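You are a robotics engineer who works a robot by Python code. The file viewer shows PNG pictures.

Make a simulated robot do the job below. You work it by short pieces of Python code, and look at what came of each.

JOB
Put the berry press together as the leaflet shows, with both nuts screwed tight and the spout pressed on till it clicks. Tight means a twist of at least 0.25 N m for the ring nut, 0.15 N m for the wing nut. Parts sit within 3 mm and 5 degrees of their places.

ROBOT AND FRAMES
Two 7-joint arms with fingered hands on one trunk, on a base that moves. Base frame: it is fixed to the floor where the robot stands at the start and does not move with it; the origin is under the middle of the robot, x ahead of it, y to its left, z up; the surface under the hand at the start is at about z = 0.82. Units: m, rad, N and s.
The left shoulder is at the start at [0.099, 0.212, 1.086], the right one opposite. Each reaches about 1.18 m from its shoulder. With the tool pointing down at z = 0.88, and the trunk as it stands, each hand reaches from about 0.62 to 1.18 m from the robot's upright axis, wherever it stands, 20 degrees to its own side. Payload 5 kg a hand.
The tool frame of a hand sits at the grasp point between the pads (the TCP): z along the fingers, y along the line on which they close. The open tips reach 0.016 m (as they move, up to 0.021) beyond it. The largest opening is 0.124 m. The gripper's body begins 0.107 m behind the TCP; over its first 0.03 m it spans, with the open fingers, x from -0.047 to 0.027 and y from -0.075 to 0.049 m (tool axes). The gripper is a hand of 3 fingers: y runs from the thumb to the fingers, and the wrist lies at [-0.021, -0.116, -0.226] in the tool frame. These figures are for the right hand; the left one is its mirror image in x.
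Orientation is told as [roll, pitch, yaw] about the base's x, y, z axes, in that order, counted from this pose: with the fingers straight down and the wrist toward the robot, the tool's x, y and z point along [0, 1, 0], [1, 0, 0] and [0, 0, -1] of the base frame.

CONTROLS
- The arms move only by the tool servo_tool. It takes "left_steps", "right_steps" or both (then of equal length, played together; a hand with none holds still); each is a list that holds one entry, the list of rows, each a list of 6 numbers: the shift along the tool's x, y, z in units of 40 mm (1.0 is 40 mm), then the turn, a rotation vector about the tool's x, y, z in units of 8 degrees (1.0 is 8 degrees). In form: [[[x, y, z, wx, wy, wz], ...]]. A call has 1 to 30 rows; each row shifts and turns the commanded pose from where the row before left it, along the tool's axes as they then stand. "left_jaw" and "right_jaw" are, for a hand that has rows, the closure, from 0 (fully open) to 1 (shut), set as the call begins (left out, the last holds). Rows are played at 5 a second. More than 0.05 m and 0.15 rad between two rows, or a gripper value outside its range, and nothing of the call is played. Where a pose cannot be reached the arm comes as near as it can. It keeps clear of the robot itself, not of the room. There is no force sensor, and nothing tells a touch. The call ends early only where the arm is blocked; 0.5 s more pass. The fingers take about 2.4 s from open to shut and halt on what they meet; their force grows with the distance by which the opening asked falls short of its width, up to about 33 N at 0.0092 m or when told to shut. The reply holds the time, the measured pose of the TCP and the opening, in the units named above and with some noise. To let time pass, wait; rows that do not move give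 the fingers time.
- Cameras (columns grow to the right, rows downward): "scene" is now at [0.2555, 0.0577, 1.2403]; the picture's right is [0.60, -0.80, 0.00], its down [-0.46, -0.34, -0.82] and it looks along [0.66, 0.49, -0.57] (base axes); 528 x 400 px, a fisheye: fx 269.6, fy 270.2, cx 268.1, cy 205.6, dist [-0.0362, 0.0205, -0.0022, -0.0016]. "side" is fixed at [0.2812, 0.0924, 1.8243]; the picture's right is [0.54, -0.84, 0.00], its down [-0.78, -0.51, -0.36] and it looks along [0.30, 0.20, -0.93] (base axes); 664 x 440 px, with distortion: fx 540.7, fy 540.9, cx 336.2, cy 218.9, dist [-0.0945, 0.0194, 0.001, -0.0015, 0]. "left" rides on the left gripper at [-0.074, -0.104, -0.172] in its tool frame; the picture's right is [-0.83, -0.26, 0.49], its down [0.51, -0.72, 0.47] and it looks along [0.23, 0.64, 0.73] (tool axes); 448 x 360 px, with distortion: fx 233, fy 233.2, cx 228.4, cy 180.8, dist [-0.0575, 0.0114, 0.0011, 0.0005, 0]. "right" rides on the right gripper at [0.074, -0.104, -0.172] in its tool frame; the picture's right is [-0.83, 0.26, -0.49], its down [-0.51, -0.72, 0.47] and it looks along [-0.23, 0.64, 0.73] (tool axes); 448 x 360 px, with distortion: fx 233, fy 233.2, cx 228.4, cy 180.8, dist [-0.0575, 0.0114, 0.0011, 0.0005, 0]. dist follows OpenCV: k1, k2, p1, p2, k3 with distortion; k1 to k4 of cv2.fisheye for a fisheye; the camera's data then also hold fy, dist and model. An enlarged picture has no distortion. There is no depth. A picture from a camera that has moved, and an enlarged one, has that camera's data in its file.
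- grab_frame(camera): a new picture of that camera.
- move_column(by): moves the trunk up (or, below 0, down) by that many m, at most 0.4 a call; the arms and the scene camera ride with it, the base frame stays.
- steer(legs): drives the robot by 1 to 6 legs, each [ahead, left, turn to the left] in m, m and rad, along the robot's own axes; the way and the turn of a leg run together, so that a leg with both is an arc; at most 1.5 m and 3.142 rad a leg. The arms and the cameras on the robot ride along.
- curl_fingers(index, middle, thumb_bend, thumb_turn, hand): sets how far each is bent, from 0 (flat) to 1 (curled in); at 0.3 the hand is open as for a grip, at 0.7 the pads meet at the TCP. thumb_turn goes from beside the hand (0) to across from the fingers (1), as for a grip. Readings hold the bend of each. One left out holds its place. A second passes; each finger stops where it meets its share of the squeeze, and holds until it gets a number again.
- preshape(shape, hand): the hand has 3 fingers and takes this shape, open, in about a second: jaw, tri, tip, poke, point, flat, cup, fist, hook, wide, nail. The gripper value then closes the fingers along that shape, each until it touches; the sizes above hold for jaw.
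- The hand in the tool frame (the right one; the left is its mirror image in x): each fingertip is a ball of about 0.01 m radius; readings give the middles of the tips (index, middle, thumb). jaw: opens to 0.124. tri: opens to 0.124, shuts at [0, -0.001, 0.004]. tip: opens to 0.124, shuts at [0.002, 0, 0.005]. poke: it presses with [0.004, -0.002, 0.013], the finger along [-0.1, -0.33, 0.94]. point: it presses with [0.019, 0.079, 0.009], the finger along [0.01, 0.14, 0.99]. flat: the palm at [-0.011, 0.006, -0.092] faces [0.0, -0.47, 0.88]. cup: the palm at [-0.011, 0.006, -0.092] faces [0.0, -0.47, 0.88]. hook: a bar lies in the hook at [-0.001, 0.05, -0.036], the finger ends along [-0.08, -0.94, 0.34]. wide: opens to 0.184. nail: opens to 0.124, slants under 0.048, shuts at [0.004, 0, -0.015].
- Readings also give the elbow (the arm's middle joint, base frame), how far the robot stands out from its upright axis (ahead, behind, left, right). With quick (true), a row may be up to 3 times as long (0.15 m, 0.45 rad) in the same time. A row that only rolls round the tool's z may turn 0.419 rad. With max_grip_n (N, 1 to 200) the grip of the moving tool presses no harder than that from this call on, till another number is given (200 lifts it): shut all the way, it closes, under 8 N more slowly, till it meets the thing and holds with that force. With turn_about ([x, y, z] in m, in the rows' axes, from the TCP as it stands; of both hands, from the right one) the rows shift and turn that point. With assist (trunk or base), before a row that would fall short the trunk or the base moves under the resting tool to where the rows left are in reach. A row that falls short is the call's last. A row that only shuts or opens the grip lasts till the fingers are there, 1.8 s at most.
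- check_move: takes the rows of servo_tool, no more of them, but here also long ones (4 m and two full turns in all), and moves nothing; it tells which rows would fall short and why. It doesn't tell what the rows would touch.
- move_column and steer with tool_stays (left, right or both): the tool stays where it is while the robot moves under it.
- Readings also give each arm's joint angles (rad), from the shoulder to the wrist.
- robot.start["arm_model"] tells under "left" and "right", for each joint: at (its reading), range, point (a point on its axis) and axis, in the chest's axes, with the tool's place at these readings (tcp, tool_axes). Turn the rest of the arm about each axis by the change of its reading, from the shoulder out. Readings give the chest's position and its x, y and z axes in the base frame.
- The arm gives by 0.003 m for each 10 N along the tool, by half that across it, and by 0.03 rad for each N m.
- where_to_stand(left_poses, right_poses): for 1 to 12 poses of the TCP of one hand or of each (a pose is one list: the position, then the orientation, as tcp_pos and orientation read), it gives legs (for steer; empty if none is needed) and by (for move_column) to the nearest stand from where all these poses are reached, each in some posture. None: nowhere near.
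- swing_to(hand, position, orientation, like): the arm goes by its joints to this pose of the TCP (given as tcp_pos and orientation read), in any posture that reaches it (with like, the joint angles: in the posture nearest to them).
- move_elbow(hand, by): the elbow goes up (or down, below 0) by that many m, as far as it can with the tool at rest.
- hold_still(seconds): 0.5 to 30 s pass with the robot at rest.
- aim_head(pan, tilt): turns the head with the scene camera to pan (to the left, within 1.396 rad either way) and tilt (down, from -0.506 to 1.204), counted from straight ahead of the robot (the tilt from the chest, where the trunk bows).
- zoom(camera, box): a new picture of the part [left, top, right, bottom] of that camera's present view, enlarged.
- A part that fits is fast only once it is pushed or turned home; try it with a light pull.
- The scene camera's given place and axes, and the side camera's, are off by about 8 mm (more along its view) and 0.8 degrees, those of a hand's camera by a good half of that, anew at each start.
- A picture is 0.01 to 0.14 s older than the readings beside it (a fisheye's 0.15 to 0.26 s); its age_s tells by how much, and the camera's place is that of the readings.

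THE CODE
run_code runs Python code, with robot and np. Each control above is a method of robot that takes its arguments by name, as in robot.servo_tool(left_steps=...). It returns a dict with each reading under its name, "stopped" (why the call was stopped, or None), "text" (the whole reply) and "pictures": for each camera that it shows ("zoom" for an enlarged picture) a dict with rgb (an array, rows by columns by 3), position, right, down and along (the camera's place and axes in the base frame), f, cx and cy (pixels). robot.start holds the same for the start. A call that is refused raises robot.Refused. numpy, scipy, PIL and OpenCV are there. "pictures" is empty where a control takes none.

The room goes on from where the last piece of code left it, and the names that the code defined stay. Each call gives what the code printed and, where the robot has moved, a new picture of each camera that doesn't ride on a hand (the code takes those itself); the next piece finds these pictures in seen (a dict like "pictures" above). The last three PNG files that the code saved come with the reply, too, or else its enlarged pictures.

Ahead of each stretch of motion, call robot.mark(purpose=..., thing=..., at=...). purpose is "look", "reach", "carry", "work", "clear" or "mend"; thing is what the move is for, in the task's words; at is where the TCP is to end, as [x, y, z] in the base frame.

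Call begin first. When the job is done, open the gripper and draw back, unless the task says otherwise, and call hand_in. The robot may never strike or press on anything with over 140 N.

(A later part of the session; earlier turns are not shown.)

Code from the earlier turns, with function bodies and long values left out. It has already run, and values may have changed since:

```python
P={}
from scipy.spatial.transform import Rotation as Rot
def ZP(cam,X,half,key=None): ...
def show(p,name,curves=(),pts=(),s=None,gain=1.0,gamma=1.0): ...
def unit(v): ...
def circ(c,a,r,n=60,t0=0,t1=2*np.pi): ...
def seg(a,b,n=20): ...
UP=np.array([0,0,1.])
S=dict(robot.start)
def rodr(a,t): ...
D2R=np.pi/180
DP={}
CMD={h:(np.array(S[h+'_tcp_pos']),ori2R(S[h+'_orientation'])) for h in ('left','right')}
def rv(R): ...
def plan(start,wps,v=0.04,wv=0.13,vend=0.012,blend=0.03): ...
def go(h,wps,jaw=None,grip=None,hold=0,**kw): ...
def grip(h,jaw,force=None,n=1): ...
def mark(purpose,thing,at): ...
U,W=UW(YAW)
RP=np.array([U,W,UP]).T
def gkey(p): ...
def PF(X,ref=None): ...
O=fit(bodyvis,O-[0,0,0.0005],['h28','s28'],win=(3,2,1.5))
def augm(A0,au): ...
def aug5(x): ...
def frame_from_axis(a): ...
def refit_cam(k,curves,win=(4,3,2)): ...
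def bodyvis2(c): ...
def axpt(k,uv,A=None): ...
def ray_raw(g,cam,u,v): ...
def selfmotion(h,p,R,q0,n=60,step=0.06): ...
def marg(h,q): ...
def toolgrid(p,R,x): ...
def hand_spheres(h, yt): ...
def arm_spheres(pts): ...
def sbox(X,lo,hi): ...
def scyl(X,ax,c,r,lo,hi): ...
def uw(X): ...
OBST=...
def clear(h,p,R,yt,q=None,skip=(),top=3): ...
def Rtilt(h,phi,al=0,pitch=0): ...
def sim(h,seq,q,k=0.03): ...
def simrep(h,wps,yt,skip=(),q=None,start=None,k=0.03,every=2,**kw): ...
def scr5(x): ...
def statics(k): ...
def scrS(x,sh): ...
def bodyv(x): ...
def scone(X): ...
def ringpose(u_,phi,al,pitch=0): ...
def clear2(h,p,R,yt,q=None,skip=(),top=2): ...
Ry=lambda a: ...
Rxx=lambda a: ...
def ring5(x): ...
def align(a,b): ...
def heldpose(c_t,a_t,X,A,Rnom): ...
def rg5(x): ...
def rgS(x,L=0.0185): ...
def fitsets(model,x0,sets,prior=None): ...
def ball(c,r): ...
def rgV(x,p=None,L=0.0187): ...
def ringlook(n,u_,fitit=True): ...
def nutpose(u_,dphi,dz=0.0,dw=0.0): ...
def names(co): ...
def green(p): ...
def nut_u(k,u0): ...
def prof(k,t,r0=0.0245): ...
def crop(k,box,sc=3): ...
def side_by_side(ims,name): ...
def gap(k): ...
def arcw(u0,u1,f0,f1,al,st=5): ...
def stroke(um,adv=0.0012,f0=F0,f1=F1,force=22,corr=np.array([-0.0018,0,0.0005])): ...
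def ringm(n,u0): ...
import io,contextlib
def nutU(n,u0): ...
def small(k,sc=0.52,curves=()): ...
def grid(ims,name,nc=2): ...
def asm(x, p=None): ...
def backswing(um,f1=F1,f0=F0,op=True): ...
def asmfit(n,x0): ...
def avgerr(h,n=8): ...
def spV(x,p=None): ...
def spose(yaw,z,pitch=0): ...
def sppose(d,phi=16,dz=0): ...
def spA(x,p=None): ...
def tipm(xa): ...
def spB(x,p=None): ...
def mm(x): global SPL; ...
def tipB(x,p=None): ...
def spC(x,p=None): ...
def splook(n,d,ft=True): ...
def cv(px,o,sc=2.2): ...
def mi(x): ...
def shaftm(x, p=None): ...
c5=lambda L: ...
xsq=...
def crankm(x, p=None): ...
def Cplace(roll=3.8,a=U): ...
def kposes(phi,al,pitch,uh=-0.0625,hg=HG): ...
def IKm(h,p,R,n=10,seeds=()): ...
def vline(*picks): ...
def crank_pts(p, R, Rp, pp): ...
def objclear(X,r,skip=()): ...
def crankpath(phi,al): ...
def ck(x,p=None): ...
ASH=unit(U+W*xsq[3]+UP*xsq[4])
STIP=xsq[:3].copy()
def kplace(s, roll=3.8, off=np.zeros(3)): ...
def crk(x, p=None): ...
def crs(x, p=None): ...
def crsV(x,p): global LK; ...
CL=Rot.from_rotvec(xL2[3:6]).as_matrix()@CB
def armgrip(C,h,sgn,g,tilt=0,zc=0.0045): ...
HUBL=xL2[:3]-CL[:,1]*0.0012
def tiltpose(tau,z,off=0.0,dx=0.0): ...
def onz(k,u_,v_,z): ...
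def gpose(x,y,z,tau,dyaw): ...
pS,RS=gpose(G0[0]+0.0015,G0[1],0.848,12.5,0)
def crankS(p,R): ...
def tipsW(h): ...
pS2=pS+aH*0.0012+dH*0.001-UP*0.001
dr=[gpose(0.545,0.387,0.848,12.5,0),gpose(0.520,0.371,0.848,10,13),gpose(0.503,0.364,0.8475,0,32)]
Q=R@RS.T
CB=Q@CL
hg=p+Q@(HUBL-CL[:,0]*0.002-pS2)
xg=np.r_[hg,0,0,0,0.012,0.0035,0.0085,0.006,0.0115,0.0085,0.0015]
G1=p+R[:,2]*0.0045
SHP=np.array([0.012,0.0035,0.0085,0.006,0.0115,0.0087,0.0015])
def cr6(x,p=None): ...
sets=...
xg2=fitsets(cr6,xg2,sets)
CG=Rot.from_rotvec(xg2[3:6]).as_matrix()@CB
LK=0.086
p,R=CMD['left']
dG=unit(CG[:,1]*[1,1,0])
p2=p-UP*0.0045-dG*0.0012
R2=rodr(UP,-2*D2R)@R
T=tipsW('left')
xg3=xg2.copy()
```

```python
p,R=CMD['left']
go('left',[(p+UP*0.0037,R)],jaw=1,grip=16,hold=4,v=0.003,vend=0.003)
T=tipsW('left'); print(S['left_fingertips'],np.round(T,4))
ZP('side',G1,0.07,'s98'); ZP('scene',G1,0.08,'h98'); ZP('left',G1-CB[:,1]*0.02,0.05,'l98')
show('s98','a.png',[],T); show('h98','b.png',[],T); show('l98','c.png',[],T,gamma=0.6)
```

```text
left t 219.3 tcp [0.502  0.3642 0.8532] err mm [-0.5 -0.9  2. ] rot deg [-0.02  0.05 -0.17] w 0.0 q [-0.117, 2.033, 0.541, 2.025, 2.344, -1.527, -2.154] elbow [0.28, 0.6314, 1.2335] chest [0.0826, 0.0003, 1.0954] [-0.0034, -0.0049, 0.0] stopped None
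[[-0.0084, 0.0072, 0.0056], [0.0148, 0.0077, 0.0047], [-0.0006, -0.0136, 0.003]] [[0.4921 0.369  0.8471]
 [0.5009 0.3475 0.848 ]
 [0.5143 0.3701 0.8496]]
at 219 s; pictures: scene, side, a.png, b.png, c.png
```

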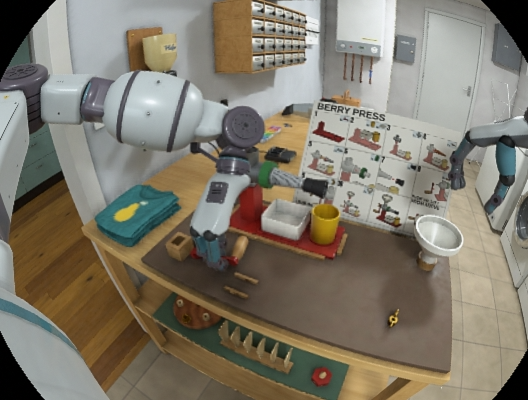

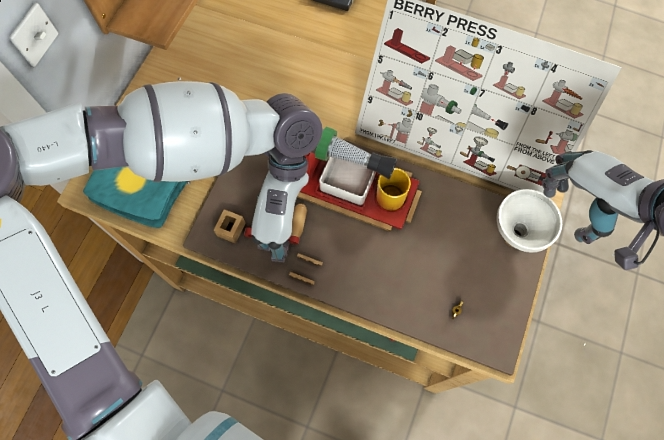

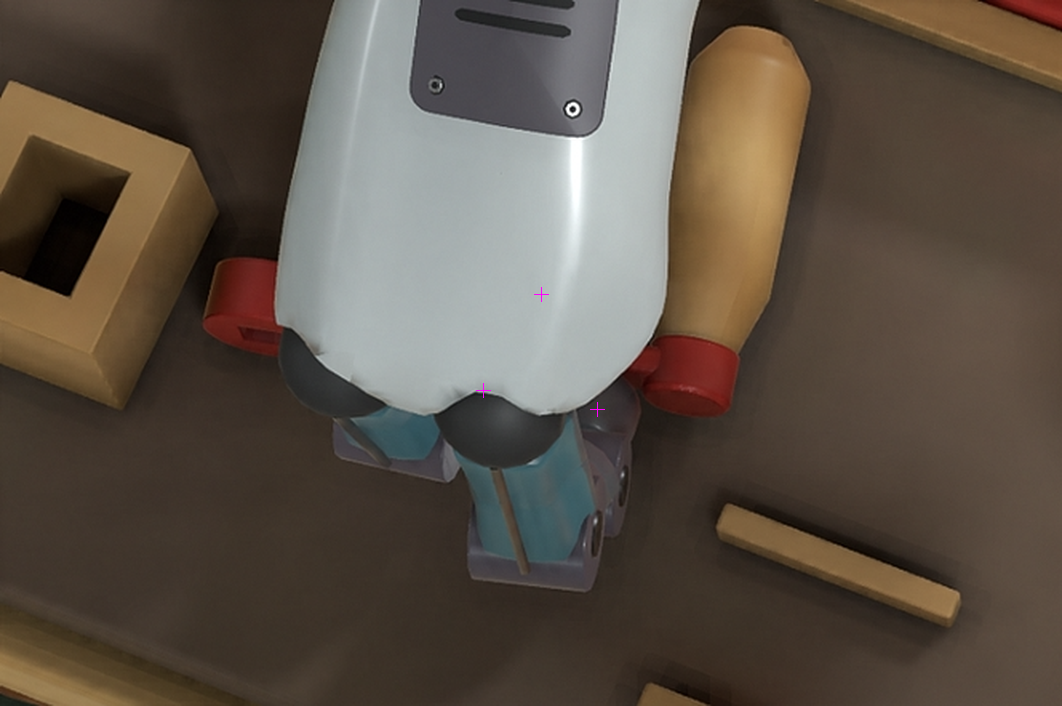

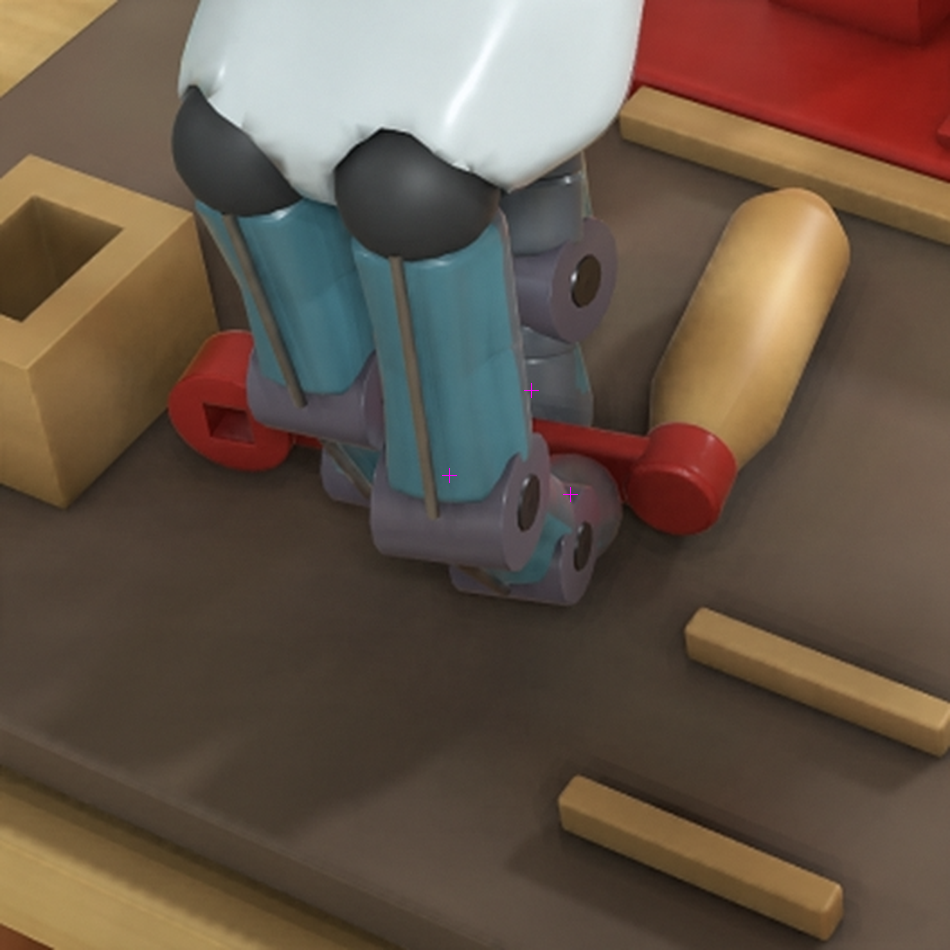

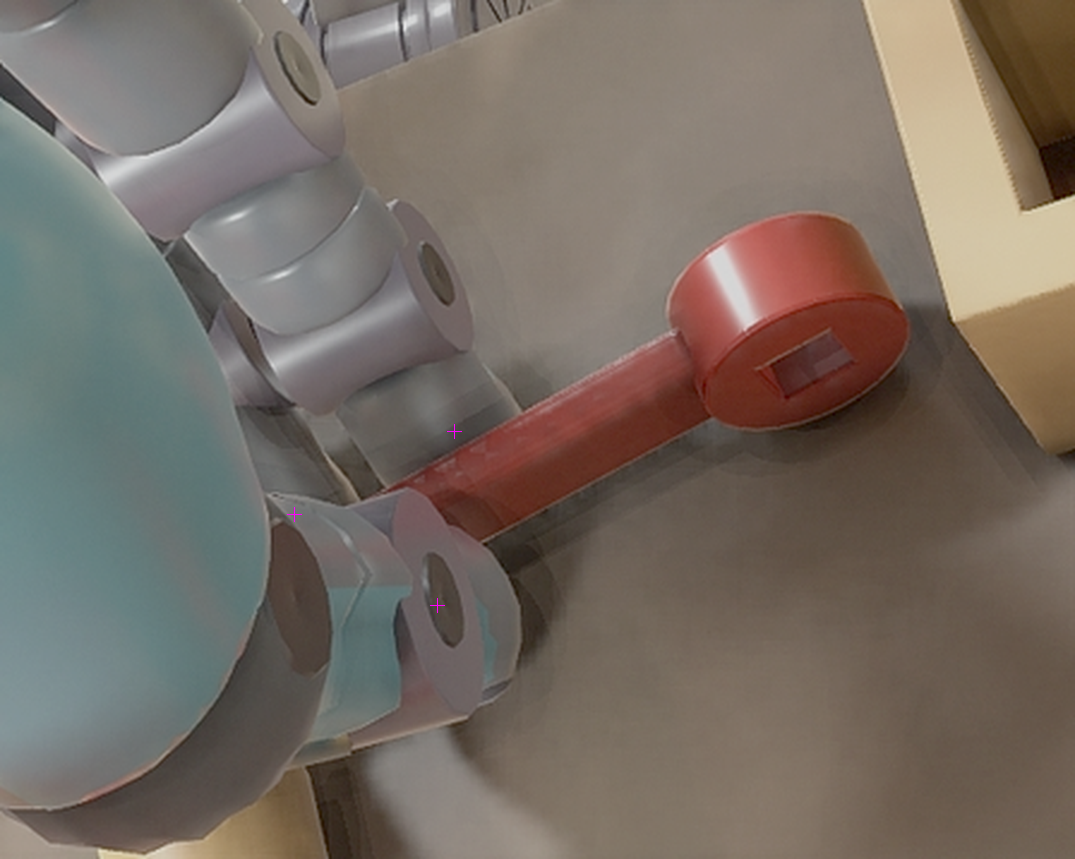

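```python
sets=[('s98',0,[(219,262),(245,257),(275,260)]),('s98',1,[(206,320),(240,315),(275,321),(210,336),(240,349),(275,355)]),('s98',5,[(648,388),(690,387),(728,400),(715,415),(680,412)]),('s98',4,[(662,338),(700,338),(737,355)]),('s98',[10,11],[(810,95),(792,190),(771,295)]),('s98',3,[(735,27),(780,35)]),
('h98',1,[(170,405),(185,375),(215,367),(245,376),(185,445),(235,469),(280,463)]),('h98',0,[(215,335),(240,330)]),('h98',5,[(627,490),(650,452),(690,450),(720,490),(700,530),(655,525)]),('h98',4,[(660,427),(700,424),(735,465)]),('h98',[10,11],[(653,380),(695,295),(733,220),(848,258),(815,340),(780,425)])]
xg4=fitsets(cr6,xg3,sets)
CG=Rot.from_rotvec(xg4[3:6]).as_matrix()@CB; print(np.round(CG.T,3))
print([np.round((t-xg4[:3]-CG[:,0]*0.006)@CG*1000,1) for t in T])
show('s98','a.png',cr6(xg4),T); show('h98','b.png',cr6(xg4),T)
```

```text
fit [ 0.489   0.4174  0.8455 -0.0855  0.0038 -0.0409] res [  1.1   0.8   1.1  -0.6  -0.3  -0.3   1.4   0.2  -1.8  -1.   -1.5   0.2   0.8   1.4  -0.5   0.1  -1.7  -4.   -1.8  -2.2   0.5  -1.7  -3.4   1.7   7.1   7.3
   3.    0.8   2.   -2.5  -1.    0.1   8.4  16.2   4.9   1.    2.5  -2.9   0.4  -2.    9.7   1.6   3.1 -15.4  -1.6   0.1]
[[-0.917 -0.399  0.011]
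 [ 0.399 -0.917  0.004]
 [ 0.009  0.009  1.   ]]
[array([10.5, 45.7,  1.2]), array([11. , 68.9,  2. ]), array([-10.3,  53.4,   3.9])]
at 219 s; pictures: a.png, b.png
```

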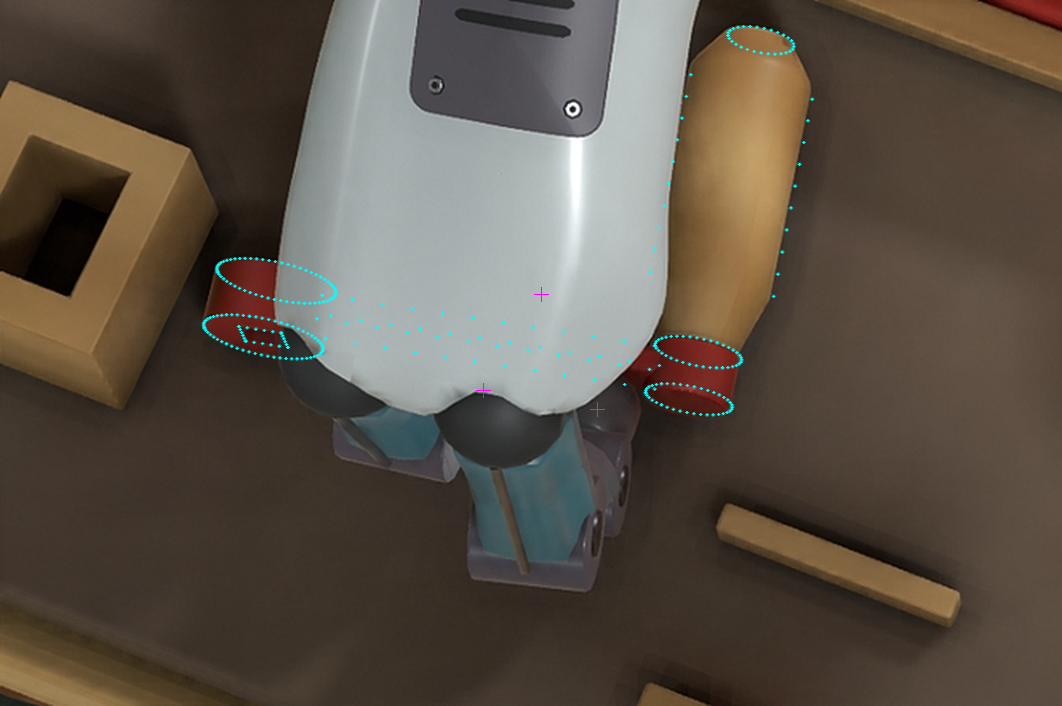

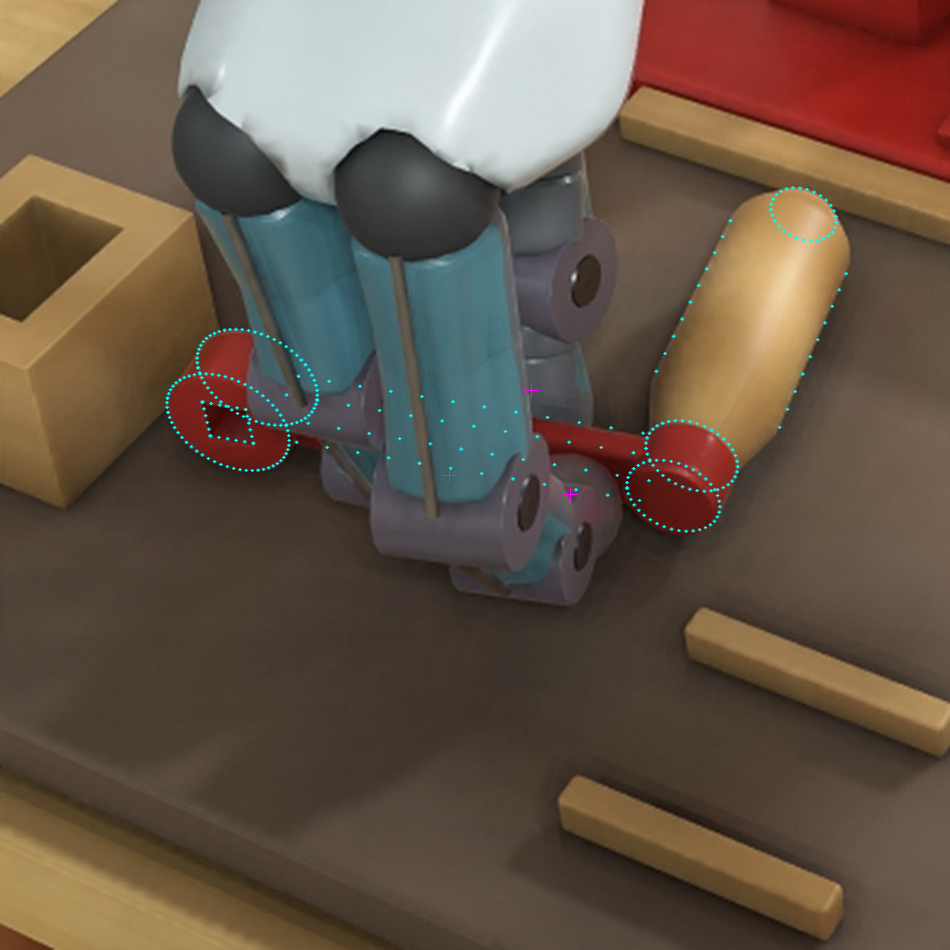

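```python
pg,Rg=CMD['left']; HUB_T=Rg.T@(xg4[:3]-pg-UP*0.001); C_T=Rg.T@CG
mark('carry','crank',pg+UP*0.025)
go('left',[(pg+UP*0.025-W*0.003,Rg)],hold=3,v=0.01,vend=0.008)
def heldx(h='left'):
    global CB
    p,R=CMD[h]; CB=R@C_T; return np.r_[p+R@HUB_T+UP*0.001,0,0,0]
xh=heldx(); T=tipsW('left'); print(S['left_fingertips'])
G2=G1+UP*0.025
ZP('side',G2,0.07,'s99'); ZP('scene',G2,0.08,'h99'); ZP('left',G2-CB[:,1]*0.02,0.05,'l99')
show('s99','a.png',cr6(xh),T); show('h99','b.png',cr6(xh),T); show('l99','c.png',[],T,gamma=0.6)
```

```text
left t 220.6 tcp [0.4997 0.3645 0.8771] err mm [ 0.1 -0.   0.9] rot deg [-0.02  0.05 -0.17] w 0.0 q [-0.073, 2.023, 0.55, 2.033, 2.367, -1.569, -2.133] elbow [0.2713, 0.635, 1.2379] chest [0.0828, 0.0003, 1.0954] [-0.0034, -0.0049, 0.0] stopped None
[[-0.0084, 0.0072, 0.0056], [0.0148, 0.0077, 0.0047], [-0.0006, -0.0136, 0.003]]
at 221 s; pictures: scene, side, a.png, b.png, c.png
```

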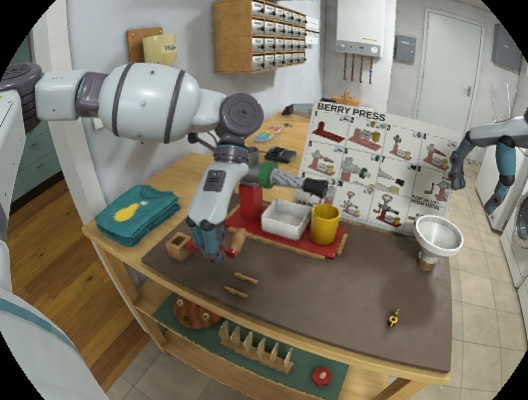

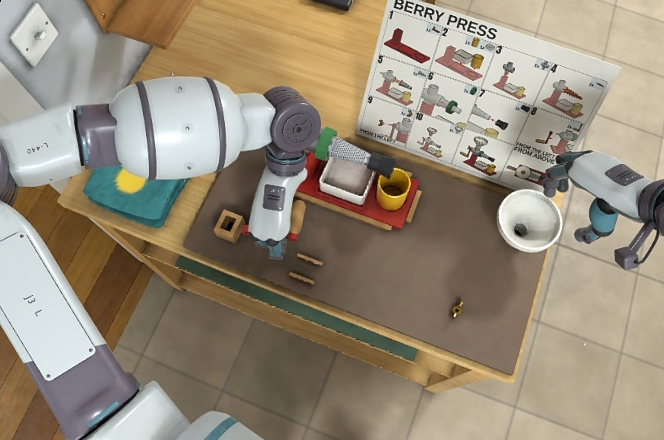

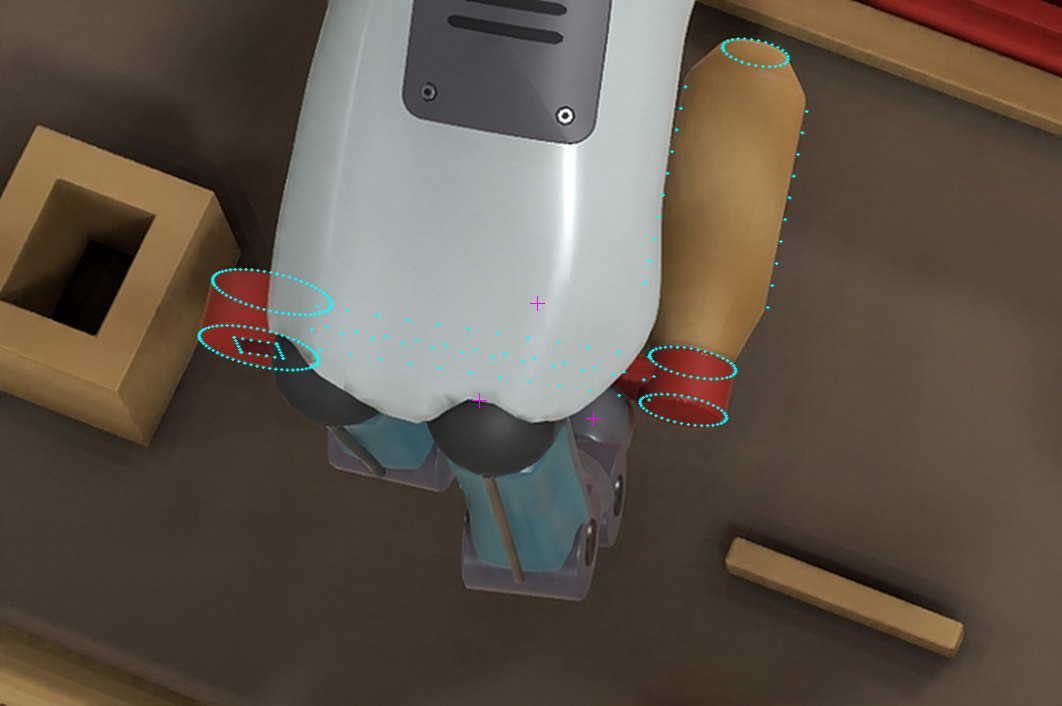

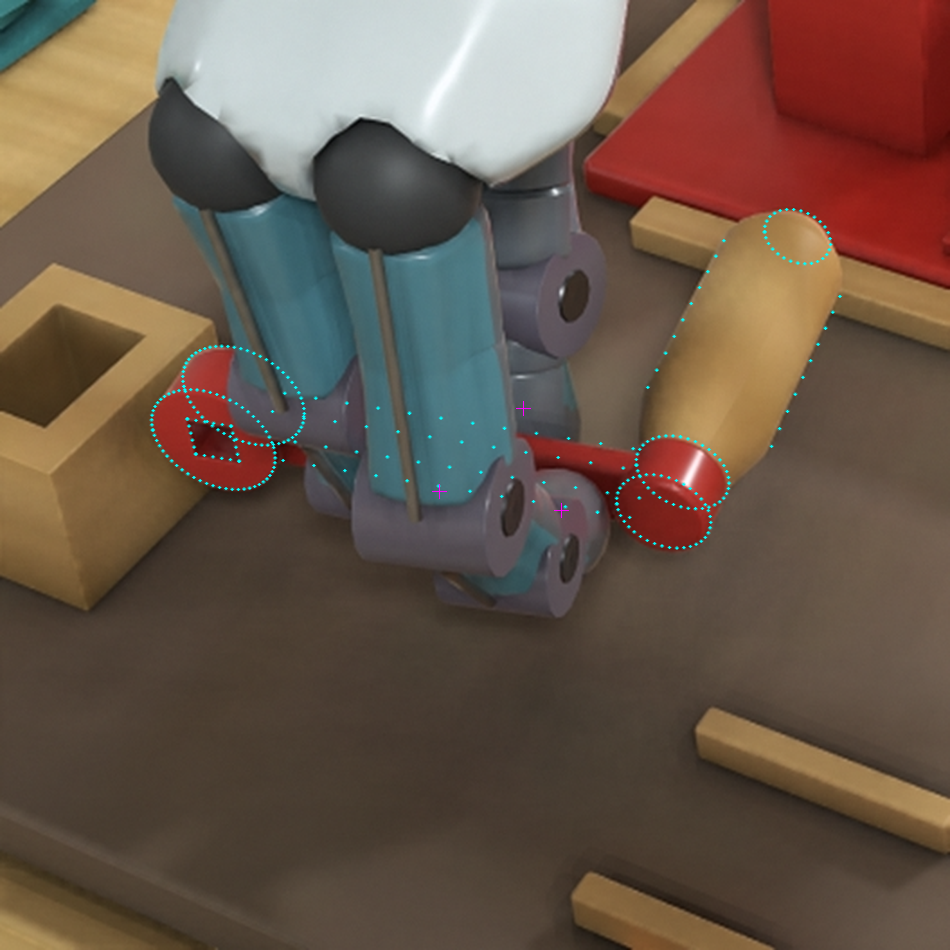

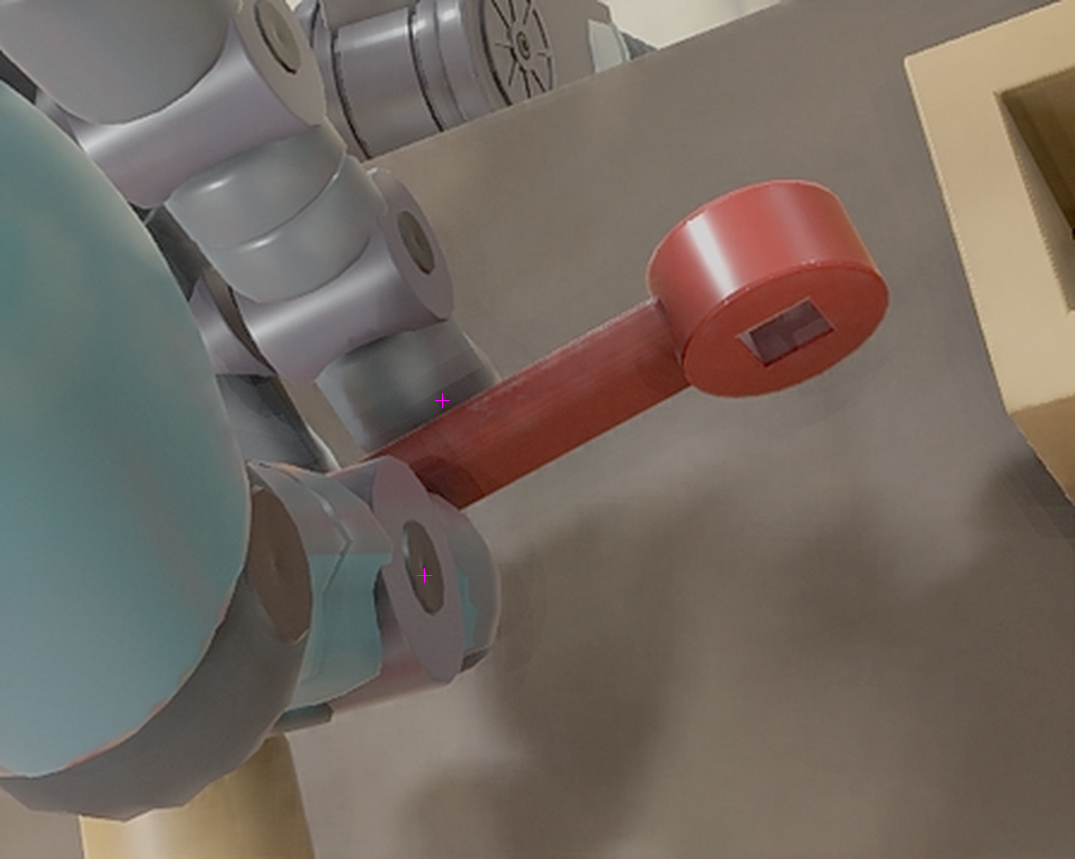

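```python
OBST.pop('crankknob',None)
def kplace(s,roll=93.8,off=np.zeros(3)):
    R=Cplace(roll,ASH)@C_T.T; return STIP+ASH*s+off-R@HUB_T,R
def crankH(p,R):
    a,d,e=(R@C_T).T; h=p+R@HUB_T; return np.array([h+a*0.006,h+a*0.006+d*0.03,h+a*0.006+d*0.06,h+d*LK+a*0.006,h+d*LK-a*0.02,h+d*LK-a*0.04,h+d*LK-a*0.056])
pE,RE=kplace(-0.024); p,R=CMD['left']; r_=rv(R.T@RE); Rt=lambda t:R@Rot.from_rotvec(r_*t).as_matrix()
wps=[(p+UP*0.04-U*0.01,Rt(0.05)),(O-U*0.085-W*0.11+UP*0.015,Rt(0.45)),(O-U*0.125-W*0.02+UP*0.042,Rt(0.9)),(pE-U*0.018+UP*0.018,RE),(pE-U*0.006,RE),(pE,RE)]
seq=plan(CMD['left'],wps,blend=0.02,v=0.03,wv=0.1,vend=0.006); o=sim('left',seq,S['left_joint angles'])
for i,((p,R),(q,e,m,pts)) in enumerate(zip(seq,o)):
    print(i,PF(p),'e%.3f m%.2f'%(e,m),np.round(pts[3],2),clear('left',p,R,0.011,q,(),2),objclear(crankH(p,R),0.0125))
p,R=kplace(0.0165); print(PF(p),clear('left',p,R,0.011,q,(),4),clear('left',p,R,0.018,q,(),3))
```

```text
0 [   3.6 -166.3  -69.9] e0.000 m0.42 [0.26 0.64 1.24] [(45, 'neck', 'wrist0'), (51, 'rests', 'mid2')] (17, 'block')
1 [  -9.1 -160.8  -45.4] e0.000 m0.38 [0.24 0.65 1.24] [(61, 'block', 'thumb3'), (63, 'neck', 'wrist0')] (36, 'block')
2 [ -24.7 -150.4  -32.7] e0.000 m0.37 [0.22 0.65 1.23] [(62, 'block', 'thumb3'), (72, 'neck', 'wrist0')] (44, 'post')
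3 [ -40.3 -140.   -20.4] e0.000 m0.36 [0.21 0.66 1.22] [(68, 'block', 'idx2'), (74, 'barrel', 'thumb1')] (37, 'barrel')
4 [ -55.9 -129.5   -8. ] e0.000 m0.35 [0.2  0.66 1.22] [(77, 'barrel', 'thumb2'), (78, 'block', 'idx2')] (35, 'barrel')
5 [ -71.5 -119.1    4.3] e0.000 m0.34 [0.19 0.67 1.21] [(81, 'barrel', 'thumb2'), (85, 'boss', 'thumb2')] (35, 'shaft')
6 [ -84.9 -107.5   14.7] e0.000 m0.34 [0.18 0.67 1.2 ] [(75, 'barrel', 'mid2'), (83, 'shaft', 'thumb2')] (38, 'shaft')
7 [-92.5 -93.2  20.1] e0.000 m0.37 [0.18 0.67 1.2 ] [(64, 'barrel', 'mid2'), (70, 'boss', 'mid2')] (38, 'shaft')
8 [-99.1 -78.3  24.5] e0.000 m0.40 [0.18 0.67 1.2 ] [(56, 'barrel', 'mid2'), (59, 'boss', 'mid2')] (35, 'shaft')
9 [-105.7  -63.4   29. ] e0.000 m0.43 [0.18 0.67 1.2 ] [(47, 'barrel', 'mid1'), (47, 'shaft', 'mid2')] (28, 'shaft')
10 [-112.3  -48.6   33.4] e0.000 m0.44 [0.18 0.67 1.21] [(37, 'shaft', 'mid2'), (42, 'barrel', 'mid1')] (27, 'shaft')
11 [-118.9  -33.7   37.9] e0.000 m0.44 [0.18 0.67 1.21] [(34, 'shaft', 'mid2'), (41, 'boss', 'mid1')] (34, 'shaft')
12 [-122.8  -12.9   40. ] e0.000 m0.43 [0.19 0.67 1.21] [(32, 'shaft', 'mid2'), (40, 'neck', 'mid0')] (43, 'shaft')
13 [-118.    16.    35.1] e0.000 m0.39 [0.21 0.66 1.23] [(29, 'shaft', 'idx2'), (38, 'neck', 'mid0')] (38, 'shaft')
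14 [-111.8   43.4   28.6] e0.000 m0.36 [0.23 0.65 1.24] [(32, 'shaft', 'idx2'), (40, 'boss', 'idx1')] (30, 'shaft')
15 [-101.1   54.    15.3] e0.000 m0.35 [0.24 0.64 1.24] [(32, 'barrel', 'idx1'), (32, 'shaft', 'idx2')] (14, 'shaft')
16 [-92.5  54.    9.8] e0.000 m0.35 [0.24 0.64 1.24] [(23, 'barrel', 'idx1'), (27, 'boss', 'idx1')] (5, 'shaft')
[-52.   53.4   9.3] [(5, 'neck', 'idx0'), (11, 'barrel', 'idx2'), (23, 'boss', 'idx2'), (29, 'shaft', 'idx2')] [(5, 'neck', 'idx0'), (10, 'barrel', 'idx2'), (23, 'boss', 'idx2')]
at 221 s; pictures: none, as the robot has not moved
```

```python
mark('carry','crank',pE)
go('left',wps,hold=3,blend=0.02,v=0.03,wv=0.1,vend=0.006)
print(S['left_fingertips'])
def klook(n,x):
    ZP('side',O-U*0.09+W*0.025,0.05,'s%d'%n); ZP('scene',O-U*0.06+W*0.02,0.07,'h%d'%n)
    with contextlib.redirect_stdout(io.StringIO()): refit_cam('h%d'%n,statics(0)[5:])
    ZP('left',O-U*0.08,0.035,'l%d'%n)
    show('s%d'%n,'a.png',cr6(x)+shaftm(xsq)); show('h%d'%n,'b.png',cr6(x)+shaftm(xsq)); show('l%d'%n,'c.png',cr6(x)+shaftm(xsq),gamma=0.7)
xh=heldx(); klook(100,xh)
```

```text
left t 224.9 tcp [0.6969 0.5035 0.9781] err mm [ 0.  -2.2  0.6] rot deg [ 0.02  0.06 -0.03] w 0.0 q [0.017, 1.983, 0.531, 1.501, 2.517, -1.26, -1.398] elbow [0.2472, 0.6425, 1.2341] chest [0.0827, 0.0003, 1.0954] [-0.0034, -0.0049, 0.0] stopped None
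[[-0.0084, 0.0072, 0.0056], [0.0148, 0.0077, 0.0047], [-0.0006, -0.0136, 0.003]]
at 225 s; pictures: scene, side, a.png, b.png, c.png
```

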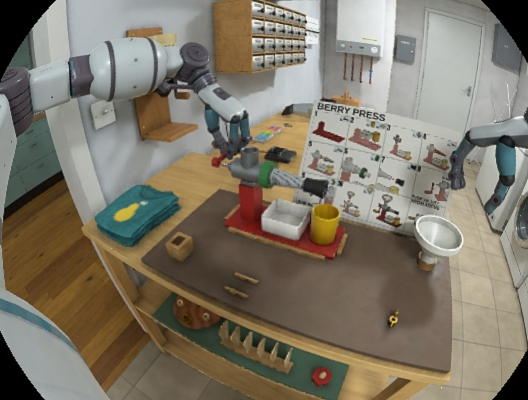

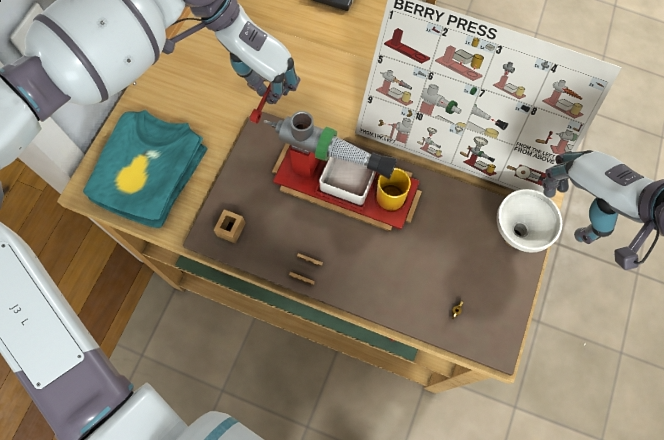

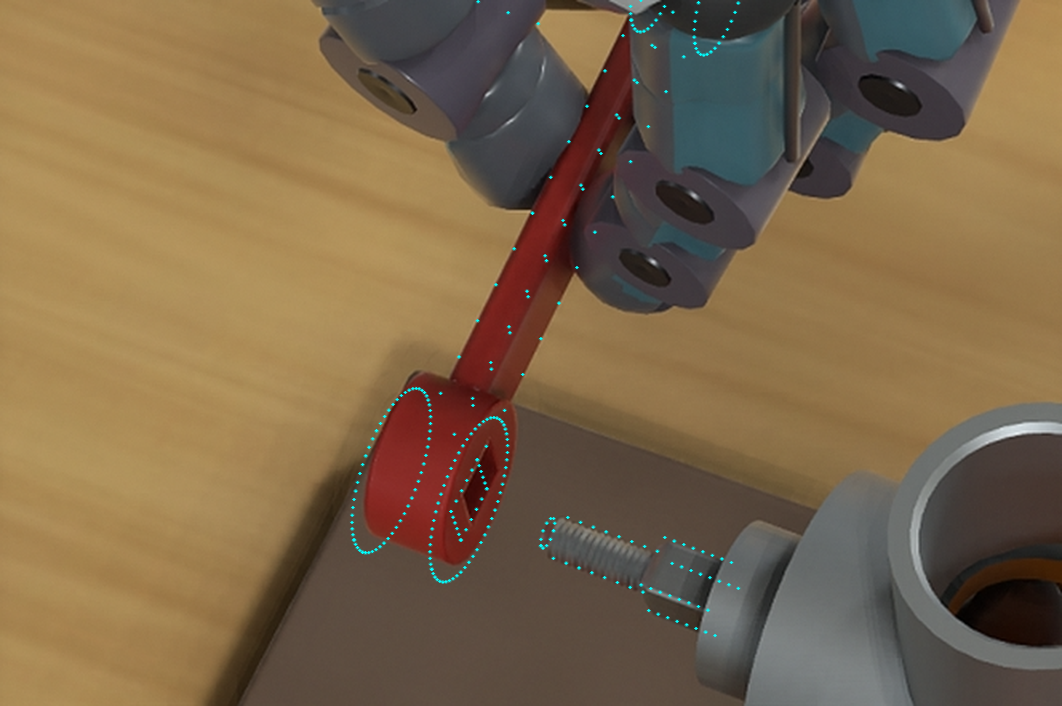

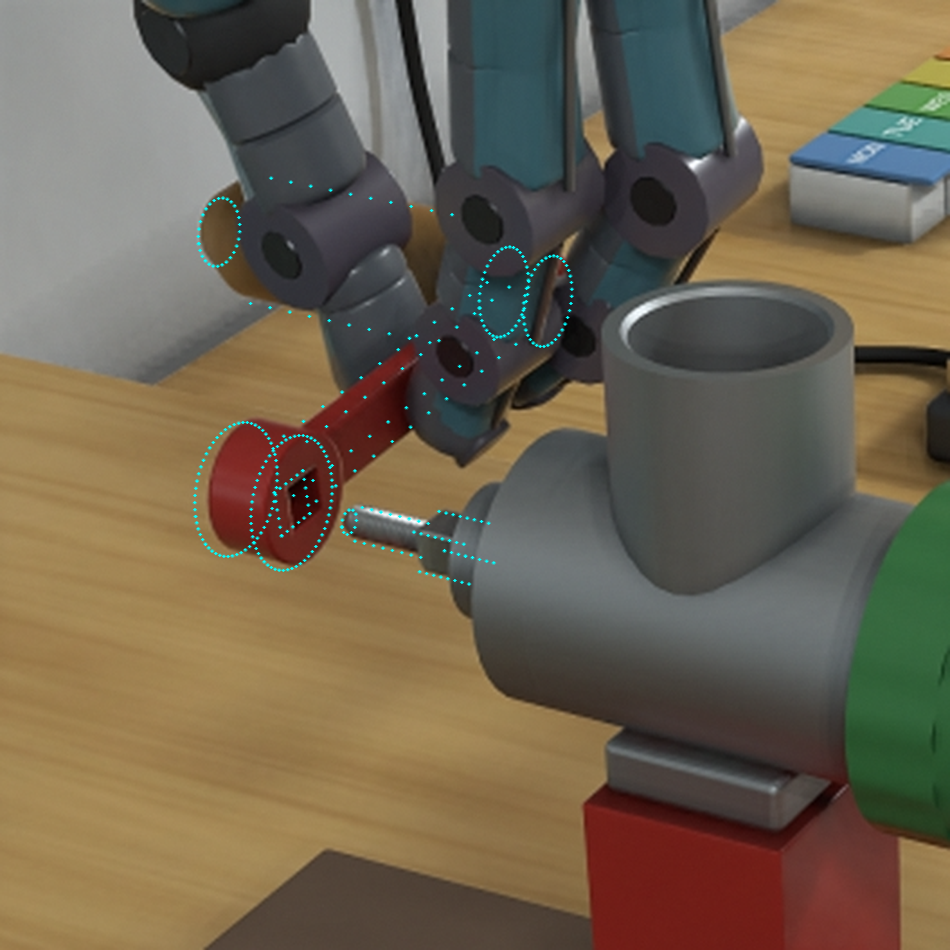

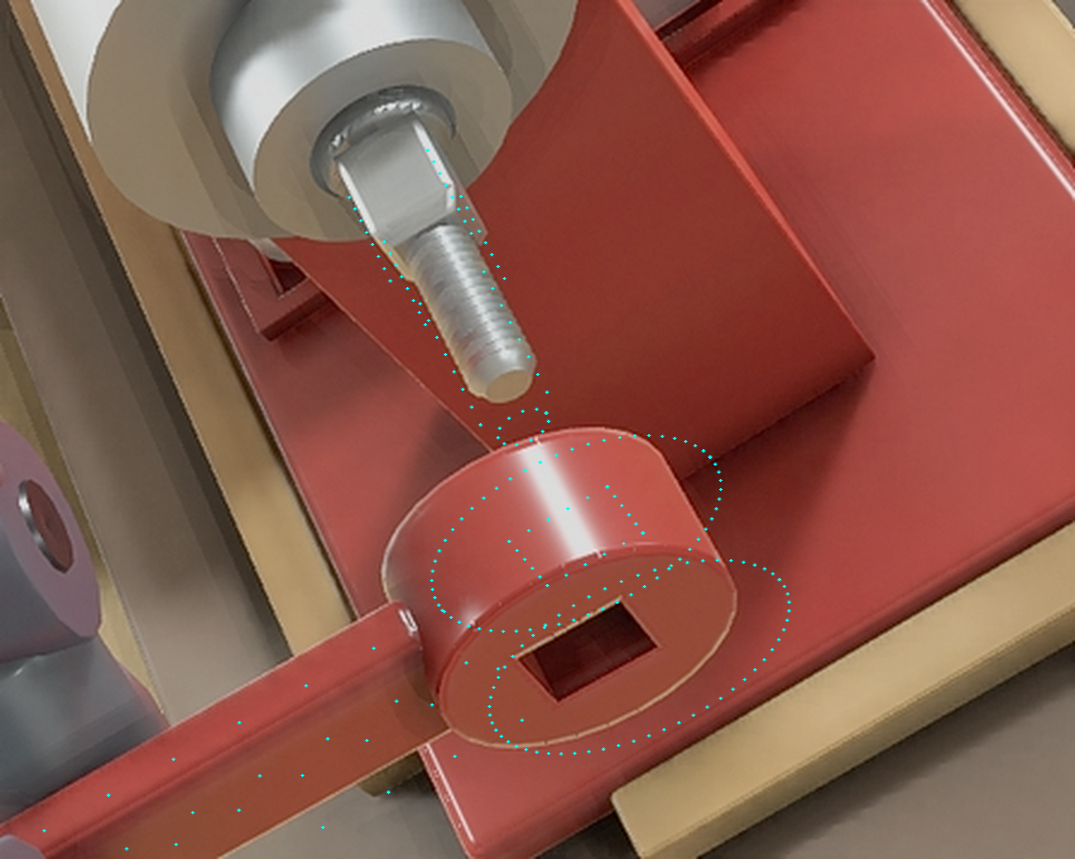

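```python
def sqr(h,d,e,s,n=8): return np.concatenate([seg(h+s*(d*i+e*j),h+s*(d*c+e*f),n) for (i,j),(c,f) in zip([(1,1),(-1,1),(-1,-1),(1,-1)],[(-1,1),(-1,-1),(1,-1),(1,1)])])
def joint(x,lk):
    # x[:6] crank, x[6:12] hand cam, x[12:15] shaft tip, x[15] roll, x[16] hub thickness, x[17] hole half, x[18] hub r
    DP[gkey(P[lk])]=np.array(x[6:12])
    C=Rot.from_rotvec(x[3:6]).as_matrix()@CB; a,d,e=C.T; h=np.array(x[:3]); k=h+d*LK
    cs=[circ(h,a,x[18],80),circ(h+a*x[16],a,x[18],80),sqr(h,d,e,x[17]),sqr(h+a*x[16],d,e,x[17]),circ(k-a*0.0664,a,0.0068,30)]   #0-4
    cs+=[seg(h+d*0.009+e*g*0.006+a*t,h+d*0.078+e*g*0.006+a*t,12) for t in(0.0035,0.0085) for g in(1,-1)]  #5 outer-top,6 outer-bottom,7 inner-top,8 inner-bottom
    cs+=shaftm(np.r_[x[12:15],xsq[3:5],x[15],0.0158,0.027,0.0039])   #9-12 edges, 13,14 sil, 15 tip
    tp=np.array(x[12:15]); cs+=[circ(tp+ASH*(0.078-0.0496),ASH,0.0111,60),circ(tp+ASH*(0.078-0.037),ASH,0.0235,80)]  #16 boss, 17 barrel
    return cs
sets=[('s100',0,[(416,373),(395,400),(375,450),(365,500),(370,533)]),('s100',1,[(508,401),(517,430),(505,490),(480,545),(458,566),(444,545),(455,480),(480,425)]),('s100',3,[(484,443),(497,470),(475,521),(462,492)]),
('s100',5,[(451,378),(520,232),(583,112),(628,18)]),('s100',8,[(514,398),(545,330),(570,275)]),('s100',[13,14],[(570,521),(640,548),(555,554),(630,582)]),('s100',15,[(541,535)]),
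('h100',0,[(255,419),(228,440),(210,490),(215,530),(235,552)]),('h100',1,[(310,430),(335,450),(341,485),(325,535),(290,566),(268,545),(268,490),(285,445)]),('h100',3,[(314,468),(318,510),(292,528),(289,485)]),('h100',4,[(200,235),(212,203),(215,265)]),
('h100',5,[(310,422),(360,386),(410,351)]),('h100',8,[(345,482),(380,456),(410,433)]),('h100',[13,14],[(360,508),(420,519),(355,536),(412,549)]),
('l100',0,[(440,700),(470,630),(540,575),(640,545),(710,555),(737,600),(700,668),(620,722),(510,747)]),('l100',1,[(383,570),(410,510),(480,458),(570,429),(640,438)]),('l100',2,[(518,658),(570,628),(621,598),(640,622),(658,646),(610,674),(558,702),(538,680)]),
('l100',7,[(20,812),(200,708),(380,607)]),('l100',6,[(230,852),(340,792),(440,738)]),
('l100',[13,14],[(420,290),(465,378),(478,240),(530,345)]),('l100',15,[(500,403),(475,390),(530,378),(505,368)]),('l100',16,[(252,195),(280,120),(340,68),(430,42),(500,70),(510,115),(480,175),(310,238)]),('l100',17,[(88,100),(110,180),(180,228),(260,238),(540,85),(570,20)])]
x0=np.r_[xh[:3]+W*0.003+U*0.001,0,0,0,np.zeros(6),STIP,xsq[5],0.012,0.0043,0.012]
xj=fitsets(lambda x:joint(x,'l100'),x0,sets,prior=[.01]*3+[.1]*3+[.003]*3+[.006]*3+[.001]*3+[.03,.001,.0003,.0005])
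def jrep(xj):
    C=Rot.from_rotvec(xj[3:6]).as_matrix()@CB; hi=xj[:3]+C[:,0]*xj[16]; tp=xj[12:15]; v=hi-tp
    print('inner face rel tip: along',round(v@ASH*1000,1),'off W,z',np.round(((v-ASH*(v@ASH))@RP)[1:]*1000,2),'| rot from target (U,W,z) deg',np.round(rv(C@Cplace(90+xj[15]/D2R,ASH).T)@RP/D2R,2),'| tip',PF(tp),'roll',xj[15]/D2R,np.round(xj[16:]*1000,1)); return C
Cj=jrep(xj); cs=joint(xj,'l100')
show('s100','a.png',cs); show('h100','b.png',cs); show('l100','c.png',cs,gamma=0.7)
```

```text
fit [ 0.6466  0.5055  0.968   0.0102  0.0134  0.0183  0.0005  0.0075  0.0039  0.0201  0.0064 -0.0135  0.647   0.4811  0.9685  0.0669  0.0117  0.0044  0.0119] res [  3.6   2.4   0.9   1.1   2.    0.6   1.2   0.9   1.9   3.   -0.9  -2.5  -2.9   2.7   0.8   2.7   0.9  -0.3  -2.9   0.5  -0.7   1.8  -0.3  -2.    2.6   3.2
  -4.6  -4.9  -0.3   0.6  -1.3  -0.8  -1.3   0.8   2.6  -0.1  -0.5  -3.6   1.1   1.2  -1.2   2.6  -0.4  -1.3  -0.    0.8   0.2  -0.2   0.2   0.1   1.8   4.3
  -1.3   0.2   0.8   4.7   1.4  -1.4  -2.3   1.9  -0.8  -3.1  -1.2   0.1   0.4   0.2   0.7   1.5   1.   -0.8   1.2   1.4   1.6  -0.3   2.3   0.4   0.2   0.1
  -1.   -0.1   0.1   2.    2.4   0.2   0.   -1.4  -3.2   1.5   2.3   2.7  -0.4  -1.8  -6.9   2.2   1.4 -13.5  -0.7  -0.2  -2.9  -6.8  -5.3  -3.8  -6.3   4.4
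  -1.2  -1.7   0.1   3.3   5.1   0.    0.1  -0.1   0.1   0.1   0.2   0.2   2.5   1.3   3.4   1.1  -2.2  -0.5  -0.4   1.    0.   -0.3   0.2  -0.3]
inner face rel tip: along -12.4 off W,z [ 4.07 -0.86] | rot from target (U,W,z) deg [-0.68  0.72  1.05] | tip [-77.7   0.4   0.7] roll 3.833216248489439 [11.7  4.4 11.9]
at 225 s; pictures: a.png, b.png, c.png
```

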